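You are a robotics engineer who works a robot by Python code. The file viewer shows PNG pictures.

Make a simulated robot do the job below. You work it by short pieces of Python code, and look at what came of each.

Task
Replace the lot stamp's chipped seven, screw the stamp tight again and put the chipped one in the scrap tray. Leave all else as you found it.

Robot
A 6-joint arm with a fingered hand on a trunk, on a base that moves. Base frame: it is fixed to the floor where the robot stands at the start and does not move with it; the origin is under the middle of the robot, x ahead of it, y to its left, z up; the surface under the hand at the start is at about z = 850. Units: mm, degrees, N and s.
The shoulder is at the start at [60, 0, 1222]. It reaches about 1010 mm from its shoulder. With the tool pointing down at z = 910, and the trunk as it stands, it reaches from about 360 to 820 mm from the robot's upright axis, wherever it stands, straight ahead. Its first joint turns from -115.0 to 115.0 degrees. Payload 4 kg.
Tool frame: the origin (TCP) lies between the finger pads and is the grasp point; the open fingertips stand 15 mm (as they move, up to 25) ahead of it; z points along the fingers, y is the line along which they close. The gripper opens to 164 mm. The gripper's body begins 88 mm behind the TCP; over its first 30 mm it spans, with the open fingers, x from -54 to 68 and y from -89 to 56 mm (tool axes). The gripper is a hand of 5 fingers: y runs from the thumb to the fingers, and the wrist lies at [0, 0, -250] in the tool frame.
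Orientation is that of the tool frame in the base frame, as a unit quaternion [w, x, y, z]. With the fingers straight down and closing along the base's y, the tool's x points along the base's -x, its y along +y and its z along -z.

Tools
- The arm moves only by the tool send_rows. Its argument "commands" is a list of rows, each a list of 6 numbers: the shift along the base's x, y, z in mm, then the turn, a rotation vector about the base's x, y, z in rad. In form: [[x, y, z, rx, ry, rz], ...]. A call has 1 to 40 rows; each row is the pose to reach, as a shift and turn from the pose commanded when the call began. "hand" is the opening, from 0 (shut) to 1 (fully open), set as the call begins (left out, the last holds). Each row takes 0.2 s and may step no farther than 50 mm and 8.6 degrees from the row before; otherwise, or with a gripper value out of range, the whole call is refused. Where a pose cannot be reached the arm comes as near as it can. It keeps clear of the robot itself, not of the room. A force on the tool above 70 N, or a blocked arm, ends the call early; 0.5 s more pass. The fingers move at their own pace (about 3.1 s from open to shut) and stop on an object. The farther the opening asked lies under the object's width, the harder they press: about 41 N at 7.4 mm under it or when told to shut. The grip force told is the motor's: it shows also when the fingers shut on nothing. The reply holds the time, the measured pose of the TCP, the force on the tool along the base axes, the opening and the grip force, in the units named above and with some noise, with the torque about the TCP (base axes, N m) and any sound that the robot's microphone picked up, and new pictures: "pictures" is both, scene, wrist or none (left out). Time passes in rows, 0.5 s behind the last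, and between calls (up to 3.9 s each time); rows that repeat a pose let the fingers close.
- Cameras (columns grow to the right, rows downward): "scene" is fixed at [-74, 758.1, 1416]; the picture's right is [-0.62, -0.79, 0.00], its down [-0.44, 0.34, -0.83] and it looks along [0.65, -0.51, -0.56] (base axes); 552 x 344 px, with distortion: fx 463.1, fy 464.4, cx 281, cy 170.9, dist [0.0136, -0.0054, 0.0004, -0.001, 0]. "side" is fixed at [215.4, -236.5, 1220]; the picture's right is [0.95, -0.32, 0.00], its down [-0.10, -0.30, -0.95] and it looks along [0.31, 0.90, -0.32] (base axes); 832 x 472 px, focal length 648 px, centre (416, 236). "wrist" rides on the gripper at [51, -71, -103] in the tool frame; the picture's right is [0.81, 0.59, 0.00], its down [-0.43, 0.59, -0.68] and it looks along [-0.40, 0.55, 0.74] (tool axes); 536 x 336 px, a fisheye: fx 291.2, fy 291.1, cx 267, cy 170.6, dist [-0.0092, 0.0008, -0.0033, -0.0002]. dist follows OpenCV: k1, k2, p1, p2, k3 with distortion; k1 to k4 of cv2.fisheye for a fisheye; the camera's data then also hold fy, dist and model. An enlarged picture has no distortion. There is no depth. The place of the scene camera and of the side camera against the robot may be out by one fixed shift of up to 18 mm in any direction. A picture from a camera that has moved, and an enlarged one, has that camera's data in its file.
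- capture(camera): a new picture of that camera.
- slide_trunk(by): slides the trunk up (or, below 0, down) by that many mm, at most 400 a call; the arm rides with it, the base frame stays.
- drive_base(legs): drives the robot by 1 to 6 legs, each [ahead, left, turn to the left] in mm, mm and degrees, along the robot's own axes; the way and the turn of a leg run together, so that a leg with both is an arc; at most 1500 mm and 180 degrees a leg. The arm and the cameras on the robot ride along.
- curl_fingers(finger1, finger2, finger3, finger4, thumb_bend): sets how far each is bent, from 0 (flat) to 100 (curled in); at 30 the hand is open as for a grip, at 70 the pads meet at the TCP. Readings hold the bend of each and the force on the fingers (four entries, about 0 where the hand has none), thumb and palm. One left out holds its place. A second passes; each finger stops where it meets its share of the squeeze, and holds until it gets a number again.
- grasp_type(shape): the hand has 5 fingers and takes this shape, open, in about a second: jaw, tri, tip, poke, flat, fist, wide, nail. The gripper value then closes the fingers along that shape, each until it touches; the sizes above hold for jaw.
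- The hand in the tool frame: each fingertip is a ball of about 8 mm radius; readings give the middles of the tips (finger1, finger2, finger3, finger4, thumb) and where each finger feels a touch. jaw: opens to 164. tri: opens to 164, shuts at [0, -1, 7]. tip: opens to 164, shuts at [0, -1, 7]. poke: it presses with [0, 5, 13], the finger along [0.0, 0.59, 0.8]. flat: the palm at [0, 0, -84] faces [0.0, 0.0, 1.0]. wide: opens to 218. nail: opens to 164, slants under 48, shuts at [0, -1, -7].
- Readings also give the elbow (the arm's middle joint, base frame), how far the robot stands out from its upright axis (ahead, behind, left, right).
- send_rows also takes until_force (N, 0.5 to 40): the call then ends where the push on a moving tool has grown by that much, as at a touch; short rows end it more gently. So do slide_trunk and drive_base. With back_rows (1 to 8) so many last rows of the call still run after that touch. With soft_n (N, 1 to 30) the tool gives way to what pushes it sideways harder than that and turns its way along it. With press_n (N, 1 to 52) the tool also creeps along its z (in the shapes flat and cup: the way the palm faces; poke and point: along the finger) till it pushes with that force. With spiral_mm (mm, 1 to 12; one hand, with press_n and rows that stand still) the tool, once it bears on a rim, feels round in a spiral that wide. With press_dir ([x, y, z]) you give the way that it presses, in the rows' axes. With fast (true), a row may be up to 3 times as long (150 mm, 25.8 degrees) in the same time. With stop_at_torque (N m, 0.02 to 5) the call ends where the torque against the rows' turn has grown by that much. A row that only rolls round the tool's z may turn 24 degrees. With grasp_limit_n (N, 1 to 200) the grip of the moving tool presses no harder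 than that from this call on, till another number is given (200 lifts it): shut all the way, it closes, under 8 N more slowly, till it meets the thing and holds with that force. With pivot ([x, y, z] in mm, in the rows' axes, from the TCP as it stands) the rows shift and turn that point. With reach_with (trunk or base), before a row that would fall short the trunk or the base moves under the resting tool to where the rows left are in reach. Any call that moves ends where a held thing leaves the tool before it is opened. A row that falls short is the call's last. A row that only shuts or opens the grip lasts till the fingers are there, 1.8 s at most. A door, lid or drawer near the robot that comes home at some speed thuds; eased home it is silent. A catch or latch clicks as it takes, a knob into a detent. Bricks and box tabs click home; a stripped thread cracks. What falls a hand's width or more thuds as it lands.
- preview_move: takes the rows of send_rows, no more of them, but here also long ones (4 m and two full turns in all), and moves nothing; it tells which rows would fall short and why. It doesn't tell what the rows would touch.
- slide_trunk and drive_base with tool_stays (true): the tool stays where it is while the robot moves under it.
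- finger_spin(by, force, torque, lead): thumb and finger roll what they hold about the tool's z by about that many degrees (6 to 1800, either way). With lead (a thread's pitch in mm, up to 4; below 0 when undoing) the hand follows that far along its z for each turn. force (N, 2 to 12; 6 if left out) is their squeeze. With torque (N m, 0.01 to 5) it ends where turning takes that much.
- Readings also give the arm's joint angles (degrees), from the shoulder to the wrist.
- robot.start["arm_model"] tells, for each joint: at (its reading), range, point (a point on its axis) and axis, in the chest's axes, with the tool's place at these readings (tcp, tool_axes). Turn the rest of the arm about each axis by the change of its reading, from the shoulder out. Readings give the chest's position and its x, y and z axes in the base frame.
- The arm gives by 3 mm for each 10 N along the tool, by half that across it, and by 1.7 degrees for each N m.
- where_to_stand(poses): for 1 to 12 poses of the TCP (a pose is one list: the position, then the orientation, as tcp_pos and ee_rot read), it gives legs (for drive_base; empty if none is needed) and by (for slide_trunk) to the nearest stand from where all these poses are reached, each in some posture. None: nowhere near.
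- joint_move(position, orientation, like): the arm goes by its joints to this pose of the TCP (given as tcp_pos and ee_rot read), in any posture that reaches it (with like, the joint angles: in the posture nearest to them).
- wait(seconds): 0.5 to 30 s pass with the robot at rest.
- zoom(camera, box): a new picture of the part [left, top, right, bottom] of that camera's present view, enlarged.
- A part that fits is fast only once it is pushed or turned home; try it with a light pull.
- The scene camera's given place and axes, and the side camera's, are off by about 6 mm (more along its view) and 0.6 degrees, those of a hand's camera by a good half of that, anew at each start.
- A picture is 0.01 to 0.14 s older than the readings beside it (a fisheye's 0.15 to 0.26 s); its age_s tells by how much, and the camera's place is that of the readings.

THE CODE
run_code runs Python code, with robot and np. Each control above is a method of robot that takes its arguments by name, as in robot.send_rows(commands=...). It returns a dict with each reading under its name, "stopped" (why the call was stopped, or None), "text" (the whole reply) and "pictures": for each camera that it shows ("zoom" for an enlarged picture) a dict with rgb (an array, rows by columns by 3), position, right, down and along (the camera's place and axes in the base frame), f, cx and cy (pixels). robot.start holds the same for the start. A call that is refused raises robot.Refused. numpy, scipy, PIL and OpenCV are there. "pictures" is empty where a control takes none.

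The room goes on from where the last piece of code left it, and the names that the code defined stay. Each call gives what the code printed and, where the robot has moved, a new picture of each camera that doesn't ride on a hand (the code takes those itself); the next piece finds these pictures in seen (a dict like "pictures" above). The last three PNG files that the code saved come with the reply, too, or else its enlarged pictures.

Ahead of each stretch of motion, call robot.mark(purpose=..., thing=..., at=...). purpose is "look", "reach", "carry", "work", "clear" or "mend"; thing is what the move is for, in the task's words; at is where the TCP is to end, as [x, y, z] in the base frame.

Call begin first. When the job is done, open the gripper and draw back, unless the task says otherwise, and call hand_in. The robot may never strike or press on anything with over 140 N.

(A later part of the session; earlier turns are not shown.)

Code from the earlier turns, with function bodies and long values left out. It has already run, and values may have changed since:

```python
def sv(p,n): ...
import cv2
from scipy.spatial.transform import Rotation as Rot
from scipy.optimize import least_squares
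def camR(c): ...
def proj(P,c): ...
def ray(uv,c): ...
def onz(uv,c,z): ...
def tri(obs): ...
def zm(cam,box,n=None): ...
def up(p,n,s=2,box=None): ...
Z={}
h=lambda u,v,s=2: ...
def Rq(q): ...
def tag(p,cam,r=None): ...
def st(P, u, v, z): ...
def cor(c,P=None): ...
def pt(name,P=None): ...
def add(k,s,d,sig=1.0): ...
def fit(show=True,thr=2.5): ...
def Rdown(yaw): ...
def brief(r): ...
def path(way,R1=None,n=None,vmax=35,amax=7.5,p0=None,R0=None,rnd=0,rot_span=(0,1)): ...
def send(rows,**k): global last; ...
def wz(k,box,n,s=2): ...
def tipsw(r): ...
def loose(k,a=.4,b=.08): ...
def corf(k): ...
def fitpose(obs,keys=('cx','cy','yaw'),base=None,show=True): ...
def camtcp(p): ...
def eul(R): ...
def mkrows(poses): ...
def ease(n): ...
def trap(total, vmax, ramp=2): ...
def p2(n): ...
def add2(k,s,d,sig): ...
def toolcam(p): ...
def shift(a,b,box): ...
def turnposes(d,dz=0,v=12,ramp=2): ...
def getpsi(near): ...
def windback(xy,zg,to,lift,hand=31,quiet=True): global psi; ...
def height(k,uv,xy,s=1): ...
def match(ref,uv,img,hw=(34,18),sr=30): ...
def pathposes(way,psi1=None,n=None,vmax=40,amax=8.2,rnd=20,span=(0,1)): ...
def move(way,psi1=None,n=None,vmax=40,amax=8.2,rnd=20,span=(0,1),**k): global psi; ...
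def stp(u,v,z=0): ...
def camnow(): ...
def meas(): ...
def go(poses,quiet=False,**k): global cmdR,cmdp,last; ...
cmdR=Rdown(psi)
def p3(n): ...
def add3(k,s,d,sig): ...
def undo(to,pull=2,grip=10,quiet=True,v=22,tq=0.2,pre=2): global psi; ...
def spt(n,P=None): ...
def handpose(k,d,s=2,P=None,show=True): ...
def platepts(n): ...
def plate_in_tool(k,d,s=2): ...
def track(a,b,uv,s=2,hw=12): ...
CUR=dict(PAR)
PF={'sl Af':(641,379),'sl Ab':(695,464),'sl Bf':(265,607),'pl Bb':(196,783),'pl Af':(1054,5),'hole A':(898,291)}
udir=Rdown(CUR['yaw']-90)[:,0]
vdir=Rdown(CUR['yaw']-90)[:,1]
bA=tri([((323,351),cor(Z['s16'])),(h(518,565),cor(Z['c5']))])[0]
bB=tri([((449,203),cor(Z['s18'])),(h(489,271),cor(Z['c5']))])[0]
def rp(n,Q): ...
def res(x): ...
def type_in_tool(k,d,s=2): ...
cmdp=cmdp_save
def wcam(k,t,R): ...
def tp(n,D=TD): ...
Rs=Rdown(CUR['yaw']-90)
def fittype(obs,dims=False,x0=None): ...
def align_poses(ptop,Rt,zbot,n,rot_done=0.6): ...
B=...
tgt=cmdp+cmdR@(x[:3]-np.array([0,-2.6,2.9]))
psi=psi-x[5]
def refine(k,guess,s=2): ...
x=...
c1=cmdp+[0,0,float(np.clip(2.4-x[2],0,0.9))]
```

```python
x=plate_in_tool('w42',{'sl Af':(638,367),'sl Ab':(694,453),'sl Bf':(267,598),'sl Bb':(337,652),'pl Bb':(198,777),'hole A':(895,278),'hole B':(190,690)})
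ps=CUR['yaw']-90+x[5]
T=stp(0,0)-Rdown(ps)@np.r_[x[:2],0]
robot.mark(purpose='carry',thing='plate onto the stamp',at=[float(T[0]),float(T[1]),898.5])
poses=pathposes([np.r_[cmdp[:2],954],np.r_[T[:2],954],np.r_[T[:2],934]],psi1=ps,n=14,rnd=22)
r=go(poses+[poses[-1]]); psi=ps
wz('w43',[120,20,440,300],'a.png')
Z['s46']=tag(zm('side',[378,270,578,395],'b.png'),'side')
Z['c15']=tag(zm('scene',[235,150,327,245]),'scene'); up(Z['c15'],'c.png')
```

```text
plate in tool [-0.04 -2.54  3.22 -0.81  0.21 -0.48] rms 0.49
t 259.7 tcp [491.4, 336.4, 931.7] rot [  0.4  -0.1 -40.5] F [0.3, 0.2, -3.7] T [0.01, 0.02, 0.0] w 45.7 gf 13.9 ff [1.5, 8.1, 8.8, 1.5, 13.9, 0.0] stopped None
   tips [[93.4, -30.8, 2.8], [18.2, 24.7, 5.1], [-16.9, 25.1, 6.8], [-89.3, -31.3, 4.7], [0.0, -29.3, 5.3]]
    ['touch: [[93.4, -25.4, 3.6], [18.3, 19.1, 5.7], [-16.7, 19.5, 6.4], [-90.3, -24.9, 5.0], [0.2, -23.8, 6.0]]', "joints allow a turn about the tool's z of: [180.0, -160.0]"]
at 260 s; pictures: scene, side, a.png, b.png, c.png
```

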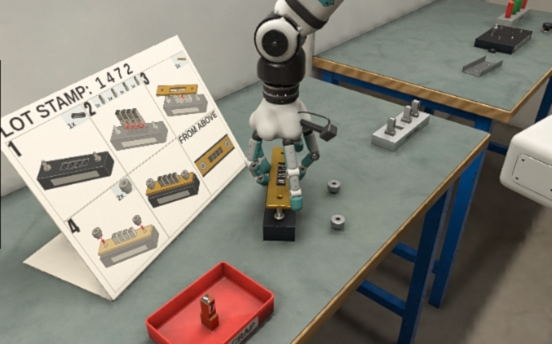

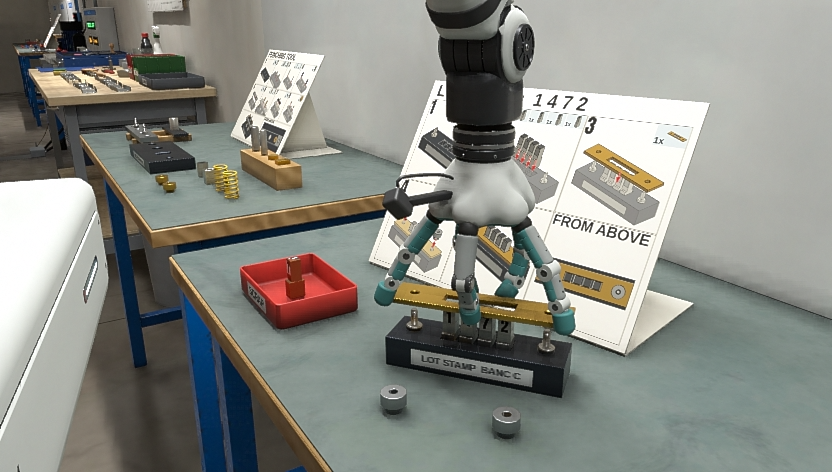

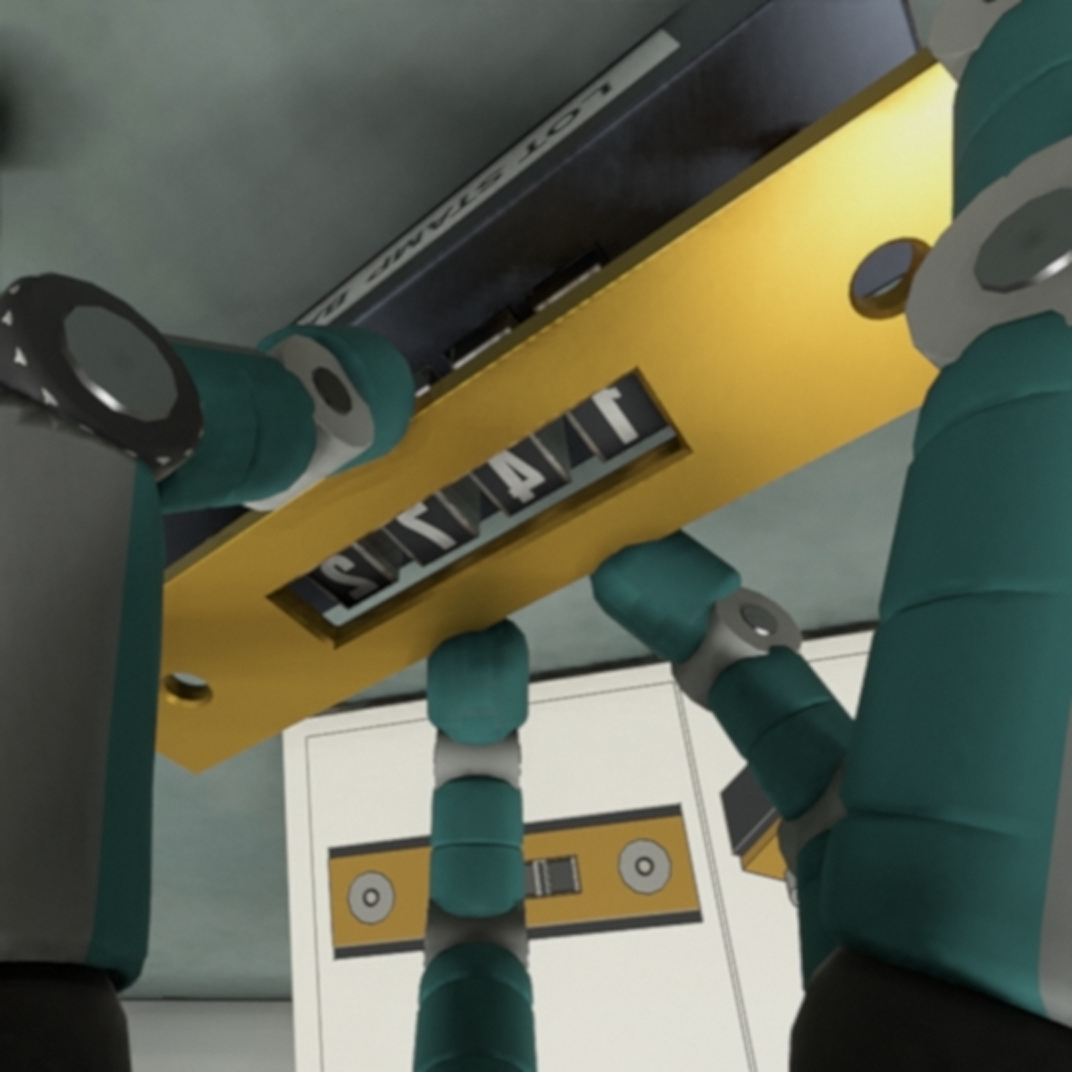

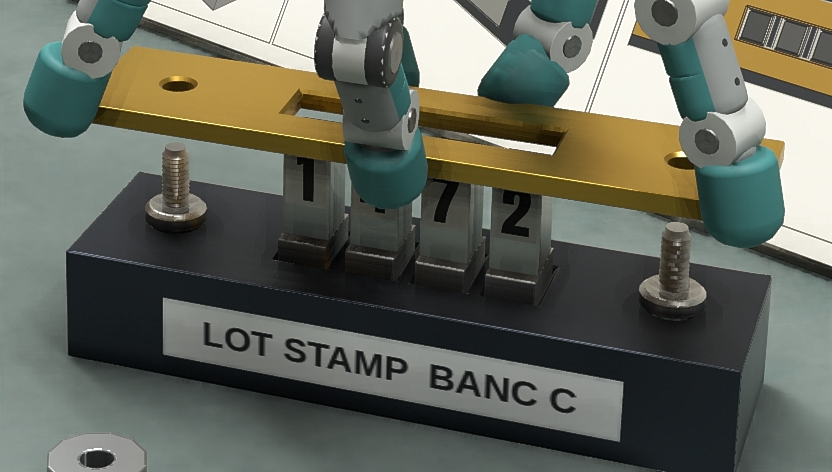

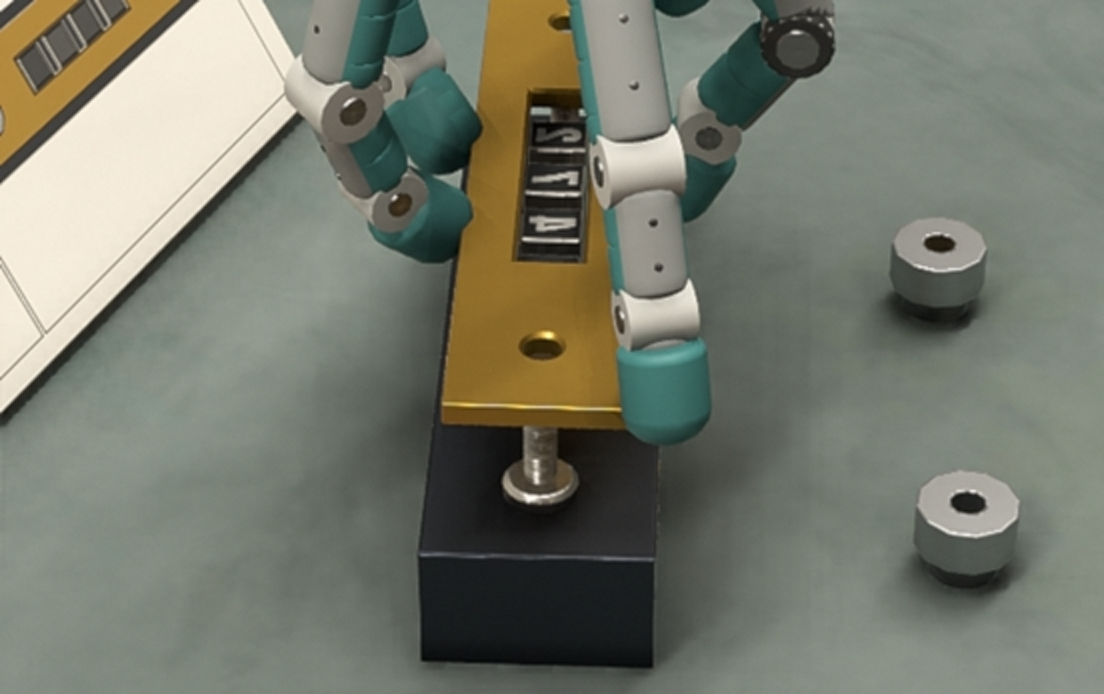

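```python
def fitplate(obs,z0=929):
    def res(x):
        R=Rs@Rot.from_rotvec(np.radians(x[3:6])).as_matrix()
        return np.concatenate([(proj(np.array([platepts(n) for n in d])@R.T+x[:3],cor(Z[k]))-np.array([h(*u,s) for u in d.values()])).ravel() for k,s,d in obs])
    o=least_squares(res,np.r_[stp(0,0)[:2],z0,0,0,0]); R=Rs@Rot.from_rotvec(np.radians(o.x[3:6])).as_matrix()
    print('plate uv',Rs.T[:2]@(o.x[:3]-stp(0,0)),'top z',o.x[2].round(2),'rot',o.x[3:],'rms',np.sqrt(np.mean(o.fun**2)).round(2)); return o.x[:3],R,o.x[3:]
pp,Rp,rot=fitplate([('s46',1,{'pl Ab':(133,46),'pl Bb':(784,143),'hole A':(178,84),'sl Af':(279,114),'sl Ab':(299,89),'sl Bf':(553,156),'sl Bb':(570,130)}),('c15',2,{'pl Ab':(442,402),'hole A':(542,345),'sl Ab':(513,261),'sl Af':(587,263),'sl Bb':(528,88)})])
print(proj([spt('stud A'),spt('stud B')],cor(Z['s46'])),'seen (176,147) (677,227)')
print((proj([spt('ba Ab'),spt('ba Af'),stp(CUR['Ln'],0,CUR['zp']-CUR['tp'])],cor(Z['c15']))+.5)*2-.5,'seen (419,553) (655,559) (540,479)')
for uv in[(524,234),(579,237),(527,192),(581,194),(531,149),(583,151)]: print(Rs.T[:2]@(onz(h(*uv),cor(Z['c15']),850+CUR['zt'])-stp(0,0)),end=' ')
x=plate_in_tool('w43',{'sl Af':(638,366),'sl Ab':(694,453),'sl Bf':(265,597),'sl Bb':(335,650),'pl Bb':(196,775),'hole A':(894,278),'hole B':(188,689)})
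```

```text
plate uv [-0.91 -0.83] top z 927.69 rot [-0.03  0.1   0.28] rms 0.6
[[175.76 147.87]
 [678.92 228.11]] seen (176,147) (677,227)
[[419.23 553.97]
 [655.63 559.91]
 [541.29 474.7 ]] seen (419,553) (655,559) (540,479)
[14.79  6.68] [15.56 -7.05] [-3.77  6.79] [-3.4  -6.93] [-23.5    6.66] [-23.08  -6.8 ] plate in tool [-0.06 -2.78  3.29 -0.28  0.16 -0.24] rms 0.52
at 260 s; pictures: none, as the robot has not moved
```

```python
psi=psi+0.28
c1=cmdp+1.05*udir+0.95*vdir
r=go([(c1,Rdown(psi))]*2)
Z['s47']=tag(zm('side',[378,270,578,395],'b.png'),'side')
Z['c16']=tag(zm('scene',[235,150,327,245]),'scene'); up(Z['c16'],'c.png')
oS={'pl Ab':(133,46),'pl Bb':(784,143),'hole A':(178,84),'sl Af':(279,114),'sl Ab':(299,89),'sl Bf':(553,156),'sl Bb':(570,130)}
oC={'pl Ab':(442,402),'hole A':(542,345),'sl Ab':(513,261),'sl Af':(587,263),'sl Bb':(528,88)}
def trk(a,b,d,s,hw): return {n:track(Z[a],Z[b],uv,s,hw) for n,uv in d.items()}
tS=trk('s46','s47',{k:oS[k] for k in('hole A','sl Af','sl Ab','sl Bf','sl Bb')},1,8); tC=trk('c15','c16',{k:oC[k] for k in('pl Ab','hole A','sl Bb')},2,6); print(tS,tC)
pp,Rp,rot=fitplate([('s47',1,tS),('c16',2,tC)])
```

```text
t 260.2 tcp [492.7, 337.2, 933.3] rot [  0.29  -0.14 -39.99] F [-0.8, 1.0, -3.3] T [0.0, -0.02, 0.0] w 45.8 gf 13.7 ff [1.7, 8.2, 9.5, 1.7, 14.3, 0.1] stopped None
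   tips [[91.8, -32.5, 2.8], [18.2, 24.7, 5.1], [-18.1, 24.6, 5.5], [-89.3, -31.3, 4.7], [-0.1, -30.2, 5.7]]
    ['touch: [[93.6, -24.8, 4.1], [17.9, 18.6, 6.1], [-18.0, 18.8, 7.0], [-90.2, -23.3, 5.0], [-0.4, -25.4, 6.1]]', "joints allow a turn about the tool's z of: [180.0, -160.0]"]
{'hole A': (np.float32(178.19621), np.float32(80.25997)), 'sl Af': (np.float32(279.37827), np.float32(109.84367)), 'sl Ab': (np.float32(299.10492), np.float32(85.023254)), 'sl Bf': (np.float32(552.815), np.float32(151.71042)), 'sl Bb': (np.float32(569.9788), np.float32(125.57566))} {'pl Ab': (np.float32(438.60513), np.float32(400.78003)), 'hole A': (np.float32(538.95154), np.float32(342.93307)), 'sl Bb': (np.float32(522.80273), np.float32(87.51057))}
plate uv [-0.63  0.36] top z 928.4 rot [-0.21  0.15  0.07] rms 0.63
at 260 s; pictures: scene, side, b.png, c.png
```

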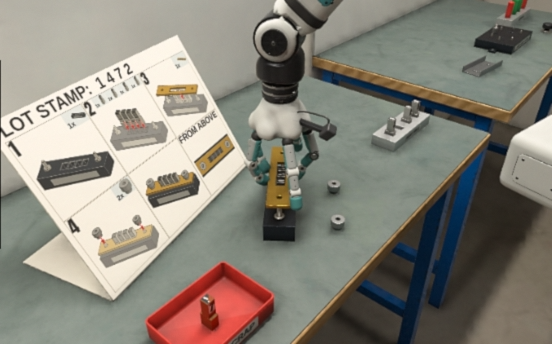

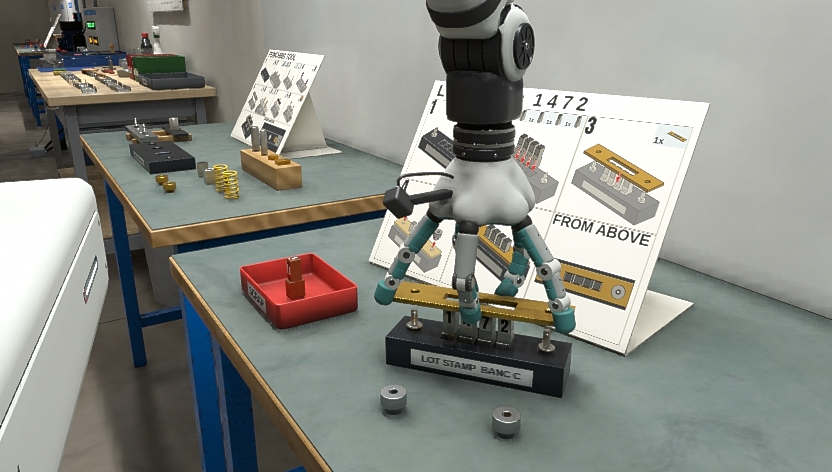

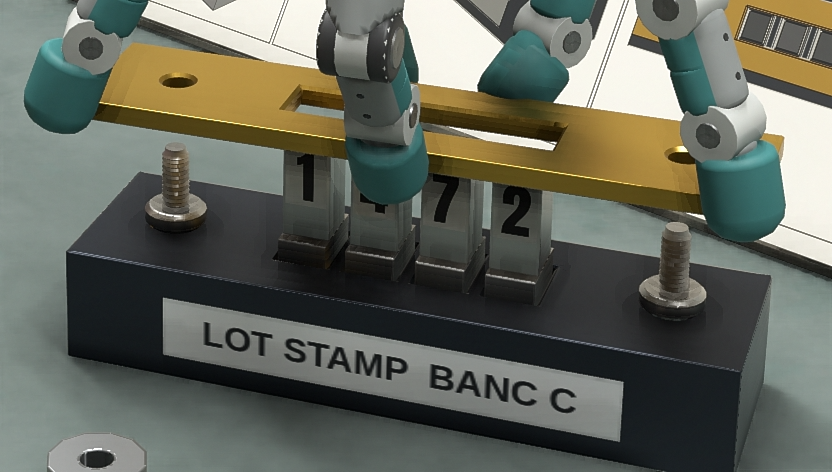

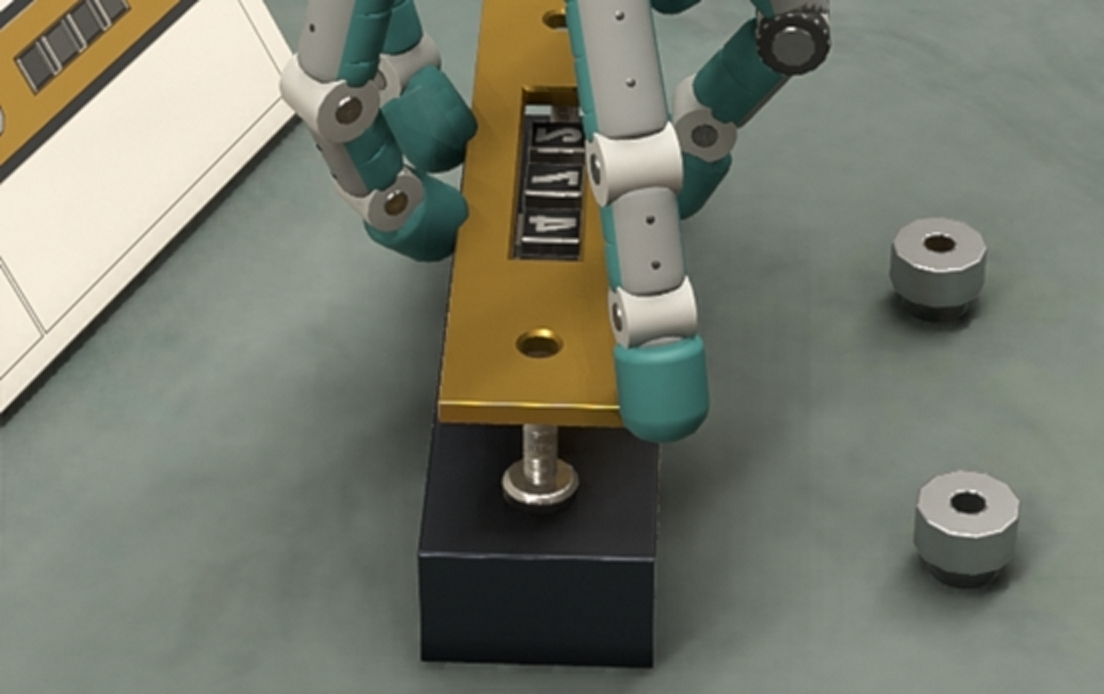

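```python
c1=cmdp+0.7*udir-0.1*vdir
r=go([(c1-[0,0,d],cmdR) for d in (0.8,2.5,4.5,7,10,13,15.5,18,21,25,28.5,31,32.5,33.8,35,36)],until_force=4.0)
print(cmdp)
Z['s48']=tag(zm('side',[378,270,578,395],'b.png'),'side')
wz('w44',[120,20,440,300],'a.png')
```

```text
t 264.1 tcp [490.7, 338.0, 899.9] rot [  0.19  -0.18 -39.99] F [-1.1, 0.0, -2.1] T [0.05, 0.07, -0.05] w 46.2 gf 14.0 ff [1.8, 8.4, 9.4, 2.0, 14.7, 0.0] stopped stopped in row 16: the force on the tool changed by as much as was asked; the commanded pose now lies on the row's line, as far along as the tool got
   tips [[92.4, -31.4, 3.5], [18.7, 23.7, 5.9], [-18.3, 23.3, 7.1], [-89.3, -31.3, 4.7], [-0.1, -30.2, 5.7]]
    ['touch: [[92.7, -25.7, 4.3], [18.1, 18.4, 6.1], [-18.6, 18.9, 6.5], [-89.6, -24.9, 5.5], [-0.9, -25.1, 5.6]]', "joints allow a turn about the tool's z of: [180.0, -160.0]", "stopped in row 16: the force on the tool changed by as much as was asked; the commanded pose now lies on the row's line, as far along as the tool got"]
[491.67 336.98 899.59]
at 264 s; pictures: scene, side, b.png, a.png
```

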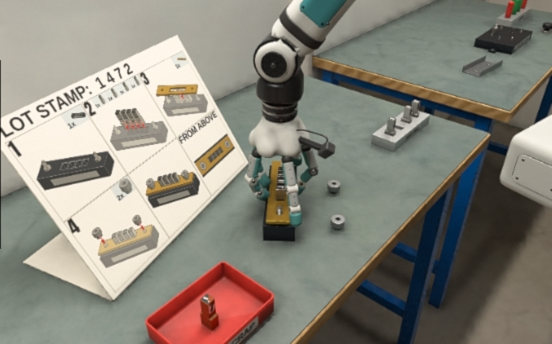

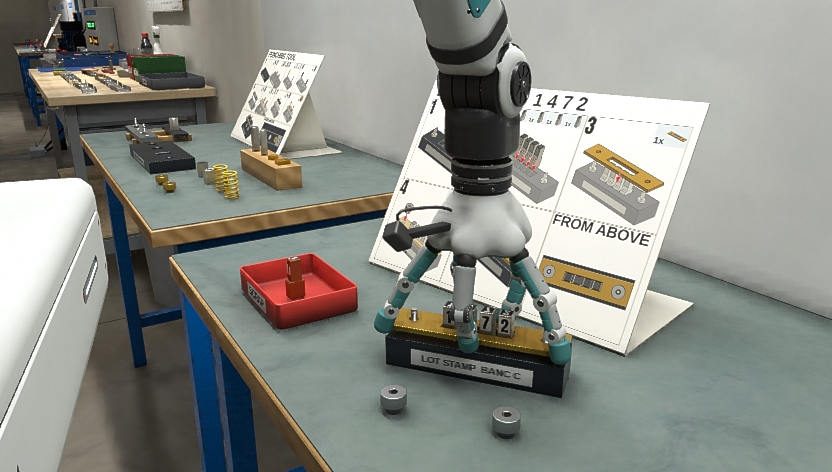

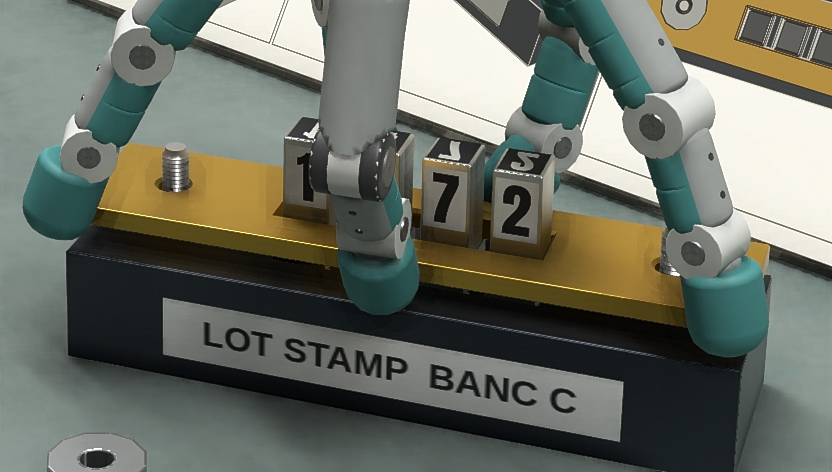

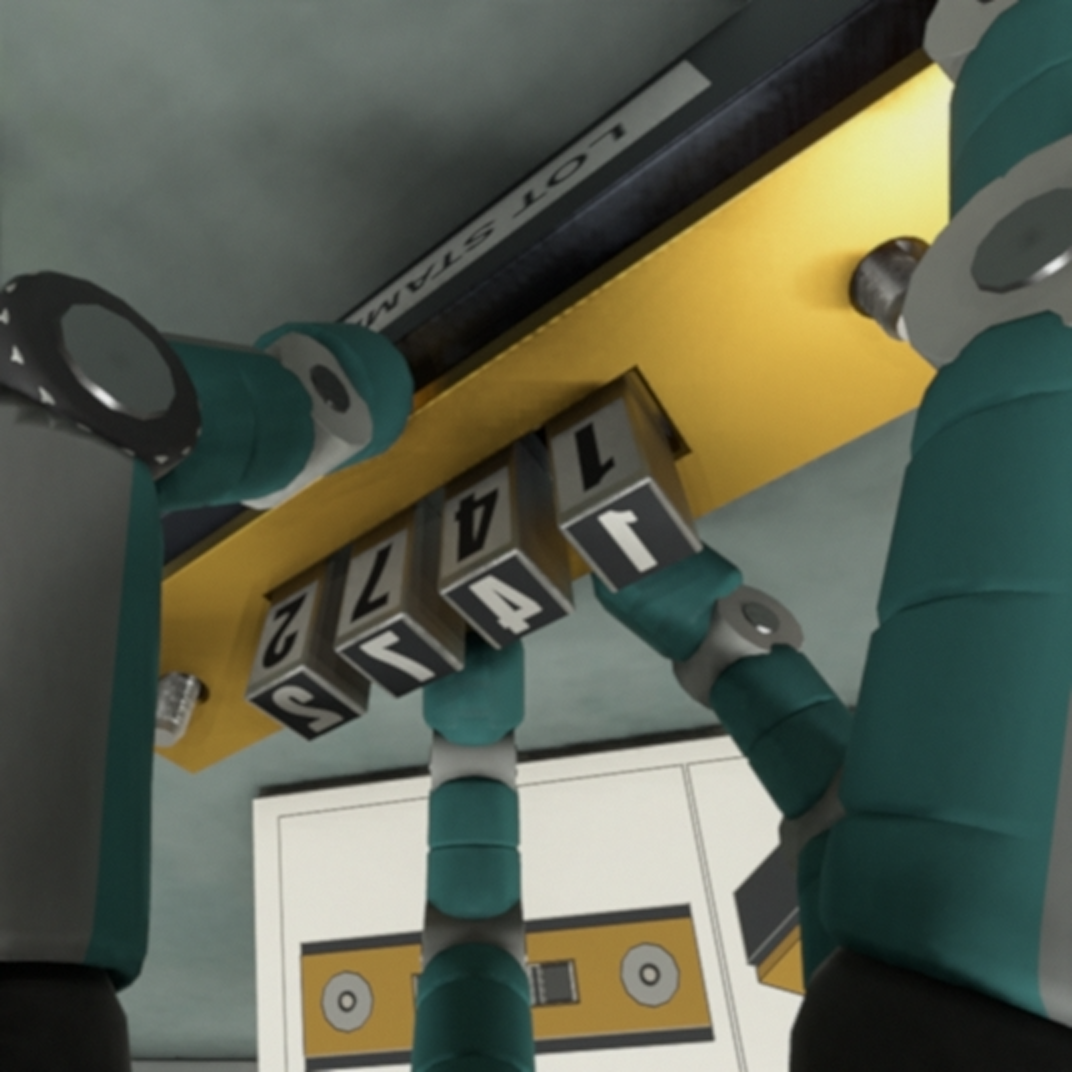

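```python
Z['s49']=tag(zm('side',[370,375,530,445],'c.png'),'side')
def holeuv(k,uv,s=1,rad=40):
    g=cv2.cvtColor(Z[k]['rgb'],cv2.COLOR_RGB2GRAY).astype(float); u,v=[int(round(a)) for a in h(*uv,s)]
    return u,v
print(proj([bA,bB],cor(Z['s49'])))
nA_b=tri([((97,459),cor(Z['s46'])),(h(967,502),cor(Z['c15']))]); nB_b=onz(h(938,243),cor(Z['c15']),bB[2]); print(nA_b,nB_b,bA,bB)
nA_b=nA_b[0]
robot.mark(purpose='clear',thing='plate',at=[float(cmdp[0]),float(cmdp[1]),950.])
c0=cmdp.copy(); dirA=(nA_b-c0)*[1,1,0]
r=go([(c0+[0,0,d]+f*dirA,cmdR) for d,f in ((-0.5,0),(0,0),(8,0),(24,0),(42,.04),(52,.16),(55,.3))],hand=66/164,quiet=True)
robot.mark(purpose='reach',thing='first nut',at=[float(nA_b[0]),float(nA_b[1]),874.])
last=robot.grasp_type(shape='jaw')
poses=pathposes([np.r_[nA_b[:2],950],np.r_[nA_b[:2],893]],psi1=14,n=14,rnd=30,span=(0,.8))
r=go(poses+[poses[-1]],hand=33/164); psi=14
wz('w45',[170,40,370,240],'a.png')
Z['s50']=tag(zm('side',[420,280,559,359],'b.png'),'side')
```

```text
[[121.15 134.58]
 [712.98 253.61]]
(array([382.49, 288.08, 869.28]), [0.07672274732901155, 0.0767227473290519]) [467.67 218.06 869.76] [382.81 290.03 869.18] [468.31 218.58 869.76]
t 270.8 tcp [382.2, 287.4, 893.9] rot [ 0.46 -0.06 14.14] F [-0.8, -0.2, -0.6] T [0.03, -0.03, -0.02] w 33.9 gf 0.2 ff [0.0, 0.0, 0.1, 0.0, 0.1, 0.1] stopped None
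   tips [[23.1, -6.6, 6.4], [13.7, 18.8, 6.5], [-13.9, 19.9, 6.5], [-21.7, -7.1, 6.0], [0.1, -24.7, 6.8]]
    ["joints allow a turn about the tool's z of: [230.0, -110.0]"]
at 271 s; pictures: scene, side, c.png, a.png, b.png
```

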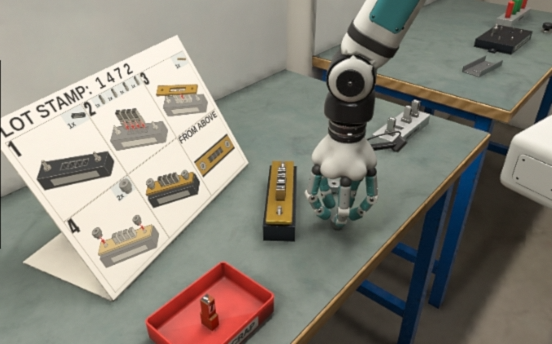

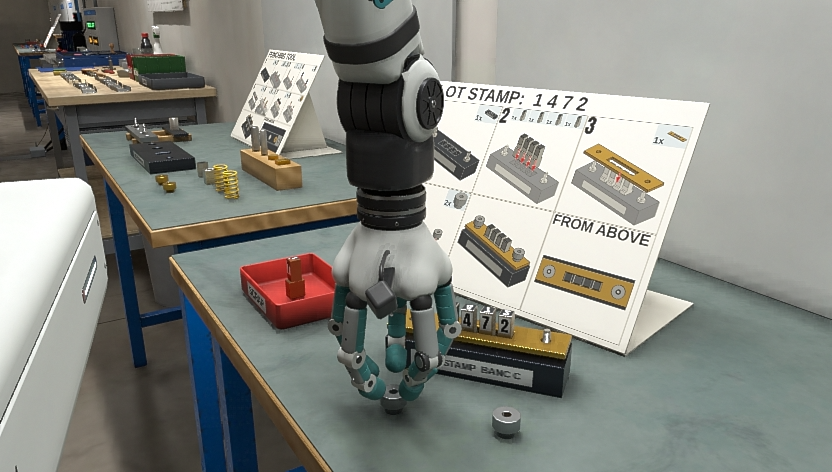

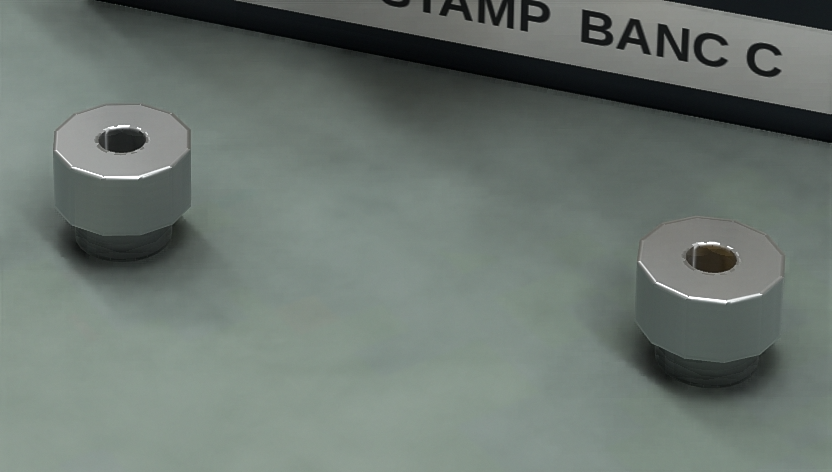

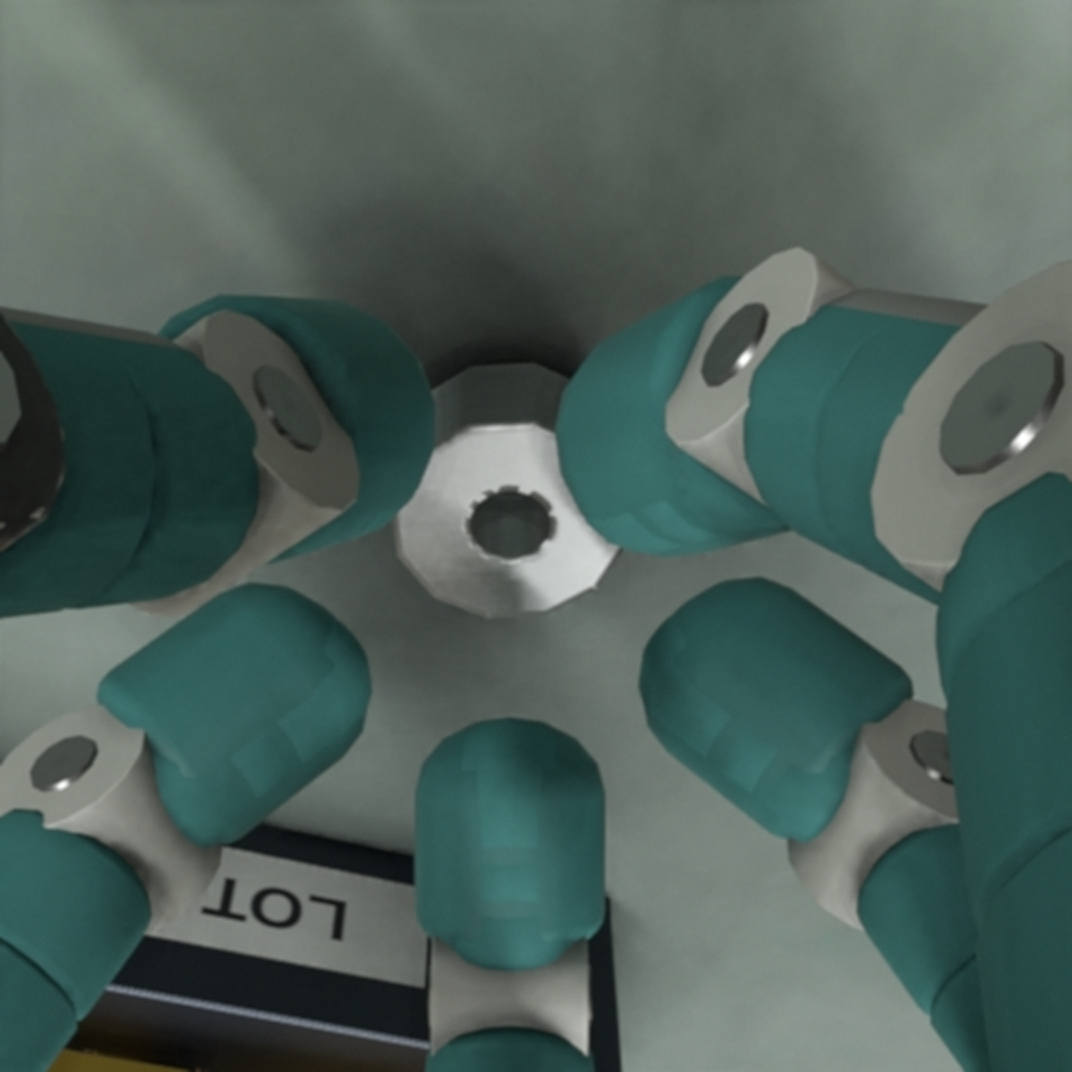

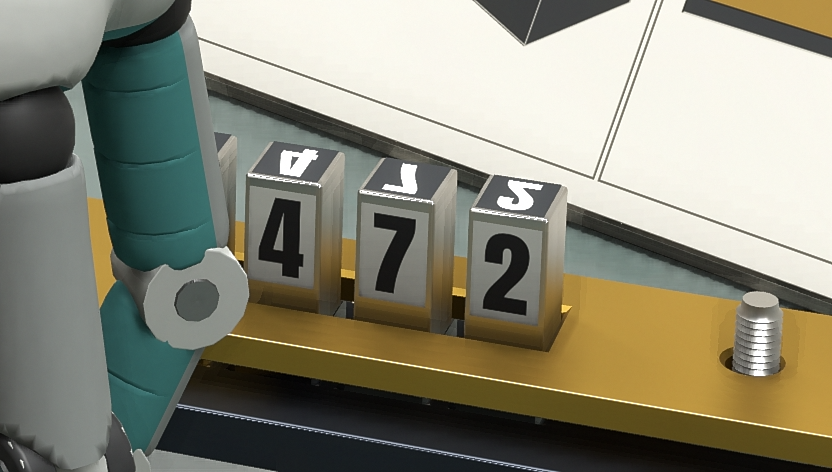

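```python
tc=toolcam(Z['w45']); zt_=meas()[2]-869.7+1.0
q=onz(h(511,523),tc,zt_); print(q,meas())
tgt=np.r_[(cmdp+cmdR@np.r_[q[:2],0]*0.7)[:2],873.8]
r=go([(cmdp+(tgt-cmdp)*np.array([min(1,2*s),min(1,2*s),s]),cmdR) for s in ease(4)],quiet=True)
assert not r['stopped'] and np.linalg.norm(r['wrist_force'])<3
r=go([(cmdp.copy(),cmdR)]*3,hand=0,grasp_limit_n=10)
wz('w46',[170,70,370,260],'a.png',2)
Z['s51']=tag(zm('side',[340,360,450,430],'b.png'),'side')
```

```text
[-0.47  1.5  25.04] [382.96 286.67 893.74]
t 273.4 tcp [381.9, 289.1, 873.3] rot [ 0.36  0.07 14.02] F [-0.5, -0.1, 0.4] T [0.01, 0.02, 0.0] w 21.0 gf 10.0 ff [9.9, 7.5, 9.6, 9.0, 8.2, 0.0] stopped None
   tips [[17.3, -6.0, 6.9], [9.1, 14.3, 5.9], [-11.0, 15.9, 6.6], [-17.8, -5.4, 6.3], [0.3, -18.0, 5.8]]
    ['mean force: [-0.08, -0.06, 0.42]', 'touch: [[11.7, -2.2, 7.0], [5.8, 9.5, 6.1], [-8.1, 9.5, 7.3], [-12.7, -4.5, 7.3], [-0.8, -12.8, 5.3]]', "joints allow a turn about the tool's z of: [230.0, -110.0]"]
at 273 s; pictures: scene, side, a.png, b.png
```

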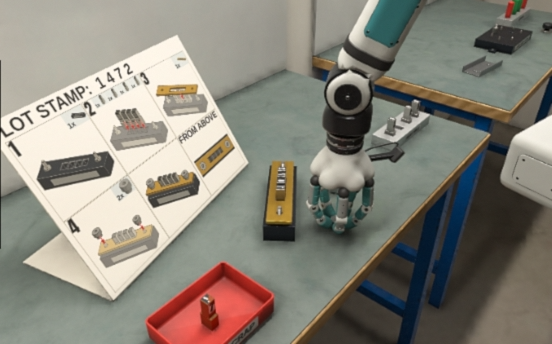

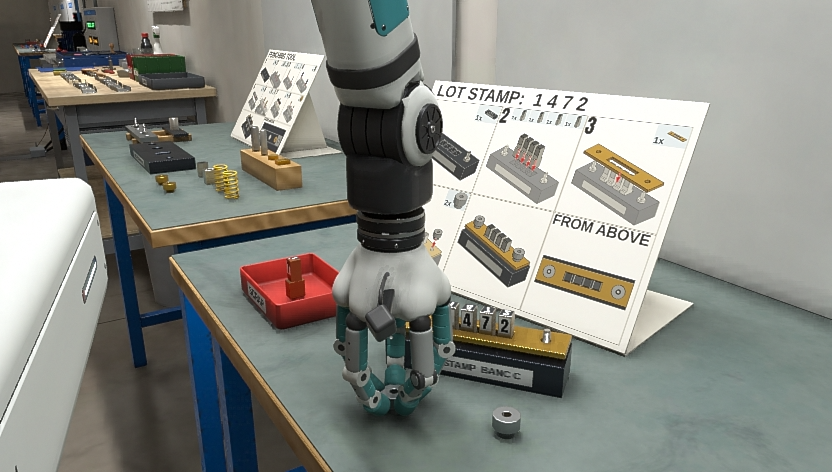

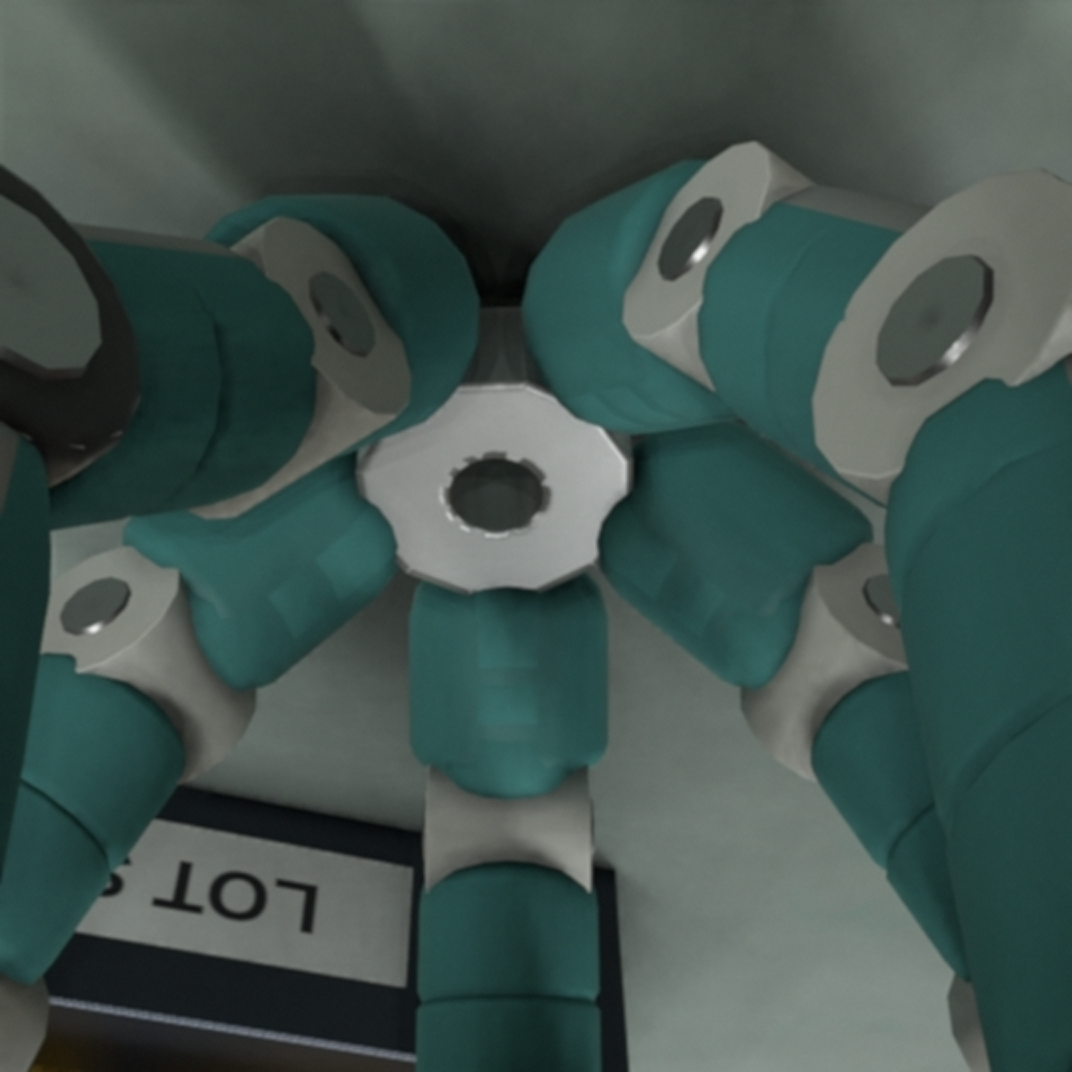

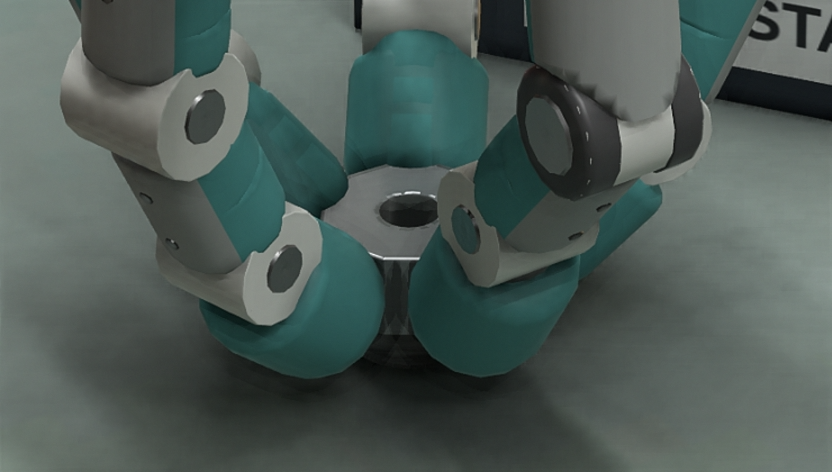

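```python
sA=spt('stud A'); q=onz(h(496,494),toolcam(Z['w46']),3.0); print(q)
T=sA-Rdown(86)@np.r_[q[:2],0]
robot.mark(purpose='carry',thing='first nut onto its stud',at=[float(T[0]),float(T[1]),925.])
poses=pathposes([np.r_[cmdp[:2],948],np.r_[T[:2],948],np.r_[T[:2],935]],psi1=86,n=15,rnd=25,span=(.05,.95))
r=go(poses+[poses[-1]]); psi=86
wz('w47',[170,40,370,260],'a.png',2)
Z['s52']=tag(zm('side',[345,260,484,339],'b.png'),'side')
Z['c17']=tag(zm('scene',[235,170,327,228]),'scene'); up(Z['c17'],'c.png')
```

```text
[-0.49 -0.75  3.  ]
t 276.7 tcp [434.2, 380.5, 935.1] rot [ 0.16  0.01 86.19] F [0.9, 0.6, 0.0] T [0.01, -0.01, 0.01] w 21.2 gf 9.7 ff [10.6, 8.7, 9.8, 9.9, 8.9, 0.0] stopped None
   tips [[17.3, -6.0, 6.9], [9.8, 13.1, 6.0], [-10.0, 14.6, 7.2], [-17.0, -5.8, 5.9], [0.3, -18.0, 5.8]]
    ['touch: [[11.6, -3.1, 6.7], [7.2, 8.8, 5.7], [-7.9, 10.0, 7.1], [-11.6, -4.6, 6.1], [-1.4, -13.3, 6.3]]', "joints allow a turn about the tool's z of: [300.0, -40.0]"]
at 277 s; pictures: scene, side, a.png, b.png, c.png
```

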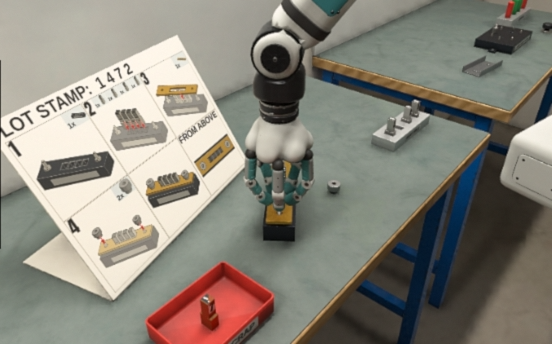

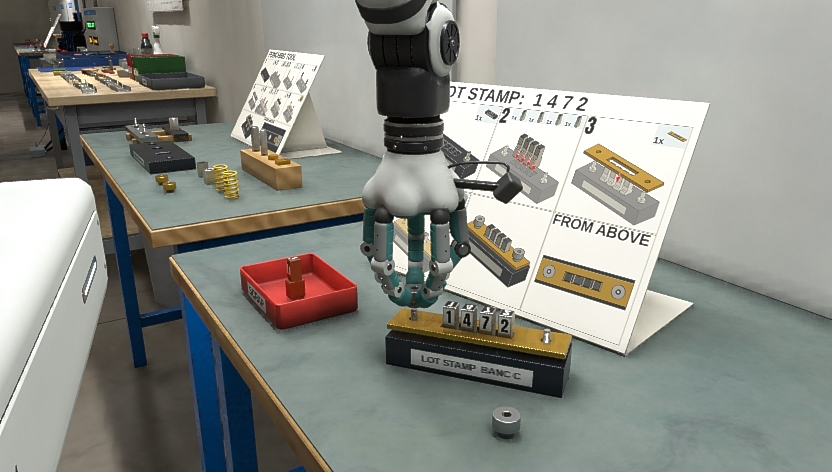

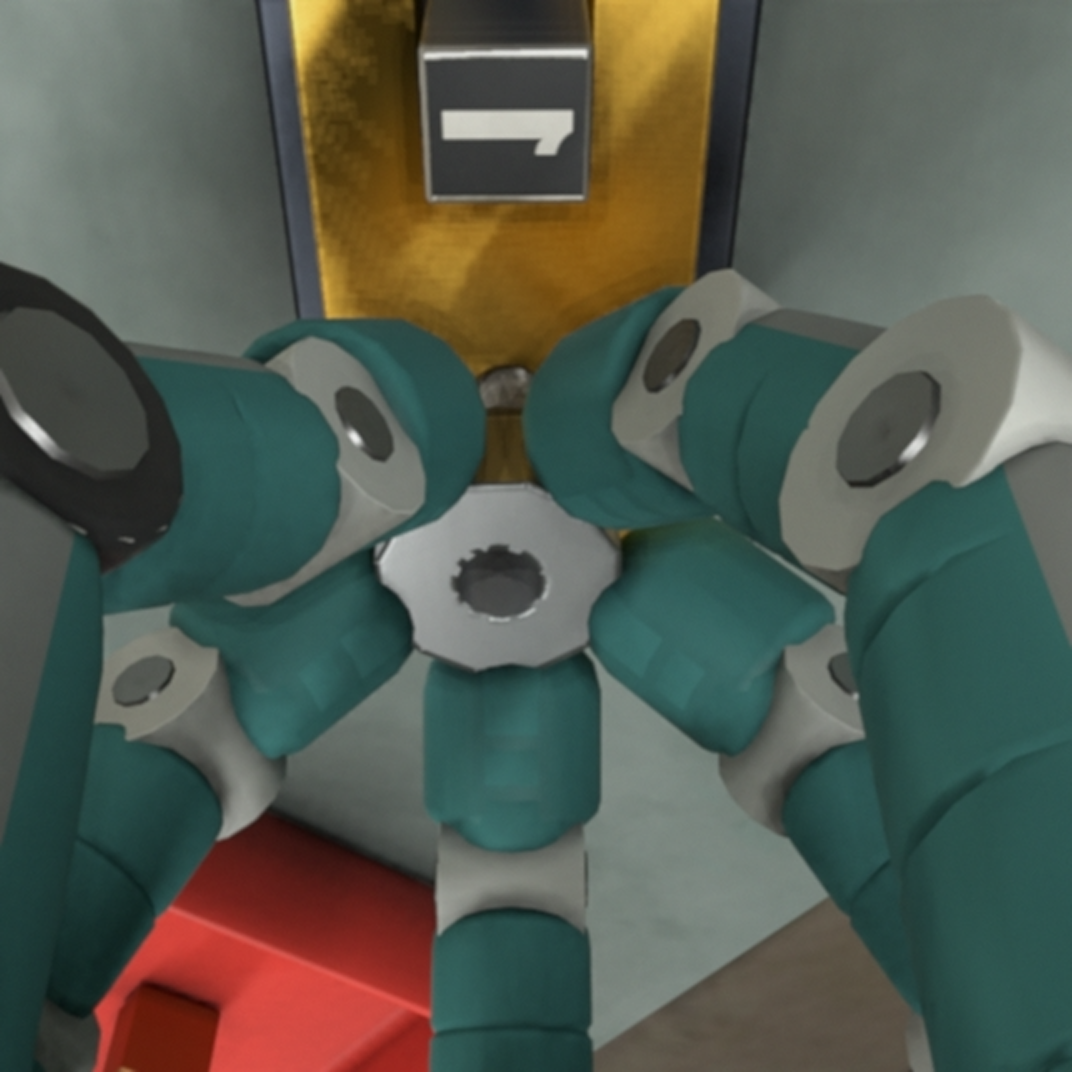

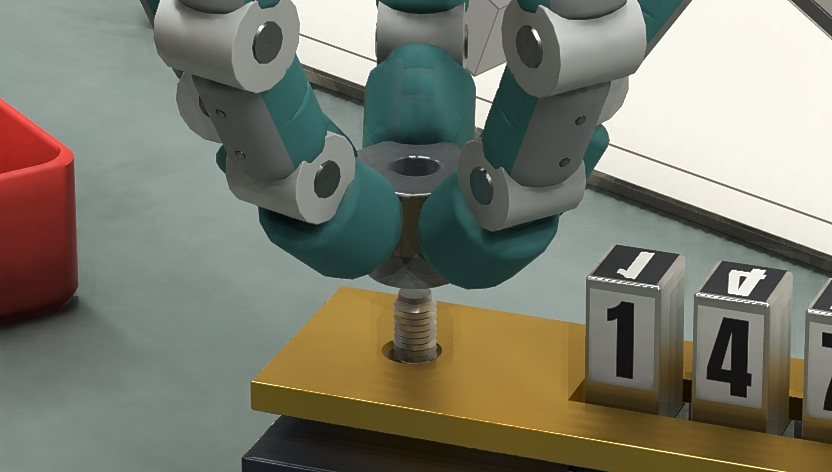

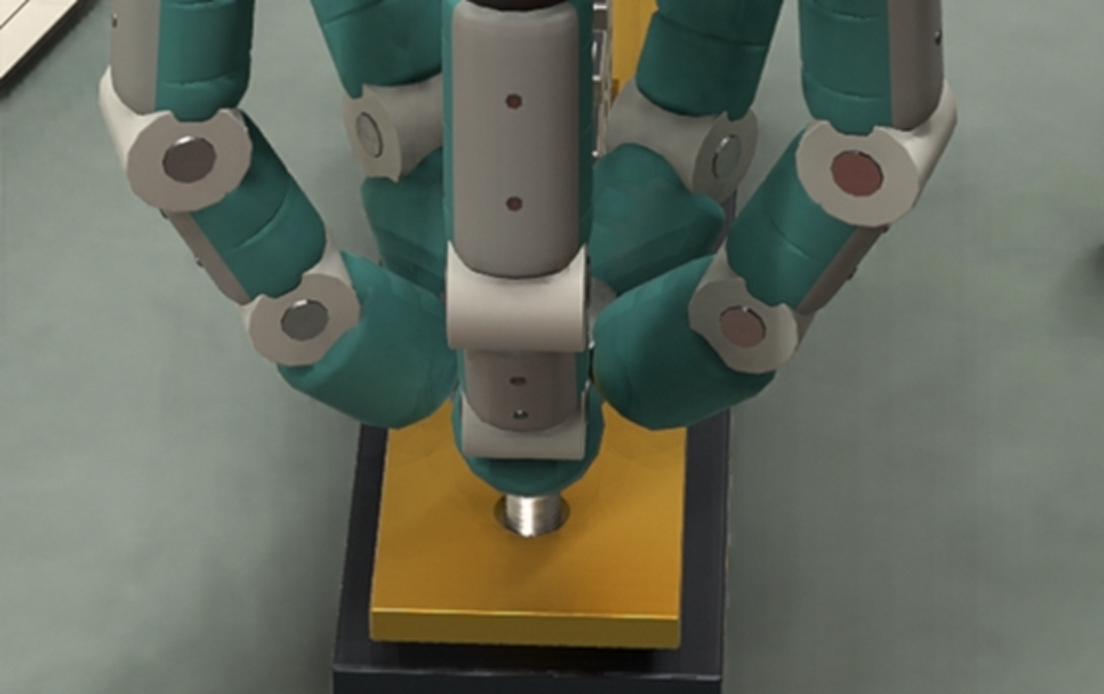

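```python
print(height('s52',(416,165),sA[:2]))
c1=cmdp-0.5*vdir-0.1*udir
r=go([(c1-[0,0,d],cmdR) for d in (1.5,3.5,5,6.5,8,9.5,11,12,13,14,15)],until_force=3.0)
Z['s53']=tag(zm('side',[345,260,484,339],'b.png'),'side'); uv,sc_=match(Z['s14'],(415,235),Z['s53']); print(uv,sc_,height('s53',uv,sA[:2]),cmdp)
wz('w48',[170,40,370,260],'a.png',1)
```

```text
(np.float64(932.9), array([-1.28,  0.01]))
t 279.0 tcp [435.2, 380.6, 925.0] rot [ 0.    0.   86.03] F [1.0, 2.2, -1.2] T [0.0, -0.02, 0.03] w 20.8 gf 9.8 ff [10.2, 7.7, 10.0, 10.5, 9.3, 0.1] stopped stopped in row 9: the force on the tool changed by as much as was asked; the commanded pose now lies on the row's line, as far along as the tool got
   tips [[17.3, -6.0, 6.9], [9.8, 13.1, 6.0], [-10.9, 14.3, 6.9], [-17.0, -5.8, 5.9], [0.3, -18.0, 5.8]]
    ['touch: [[12.3, -2.2, 7.0], [7.0, 9.0, 5.4], [-8.2, 9.5, 6.8], [-12.5, -4.4, 5.7], [-1.9, -12.7, 5.6]]', "joints allow a turn about the tool's z of: [300.0, -40.0]", "stopped in row 9: the force on the tool changed by as much as was asked; the commanded pose now lies on the row's line, as far along as the tool got"]
(415, 226) 0.88 (np.float64(920.89), array([-0.01,  0.  ])) [434.24 379.04 924.92]
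at 279 s; pictures: scene, side, b.png, a.png
```

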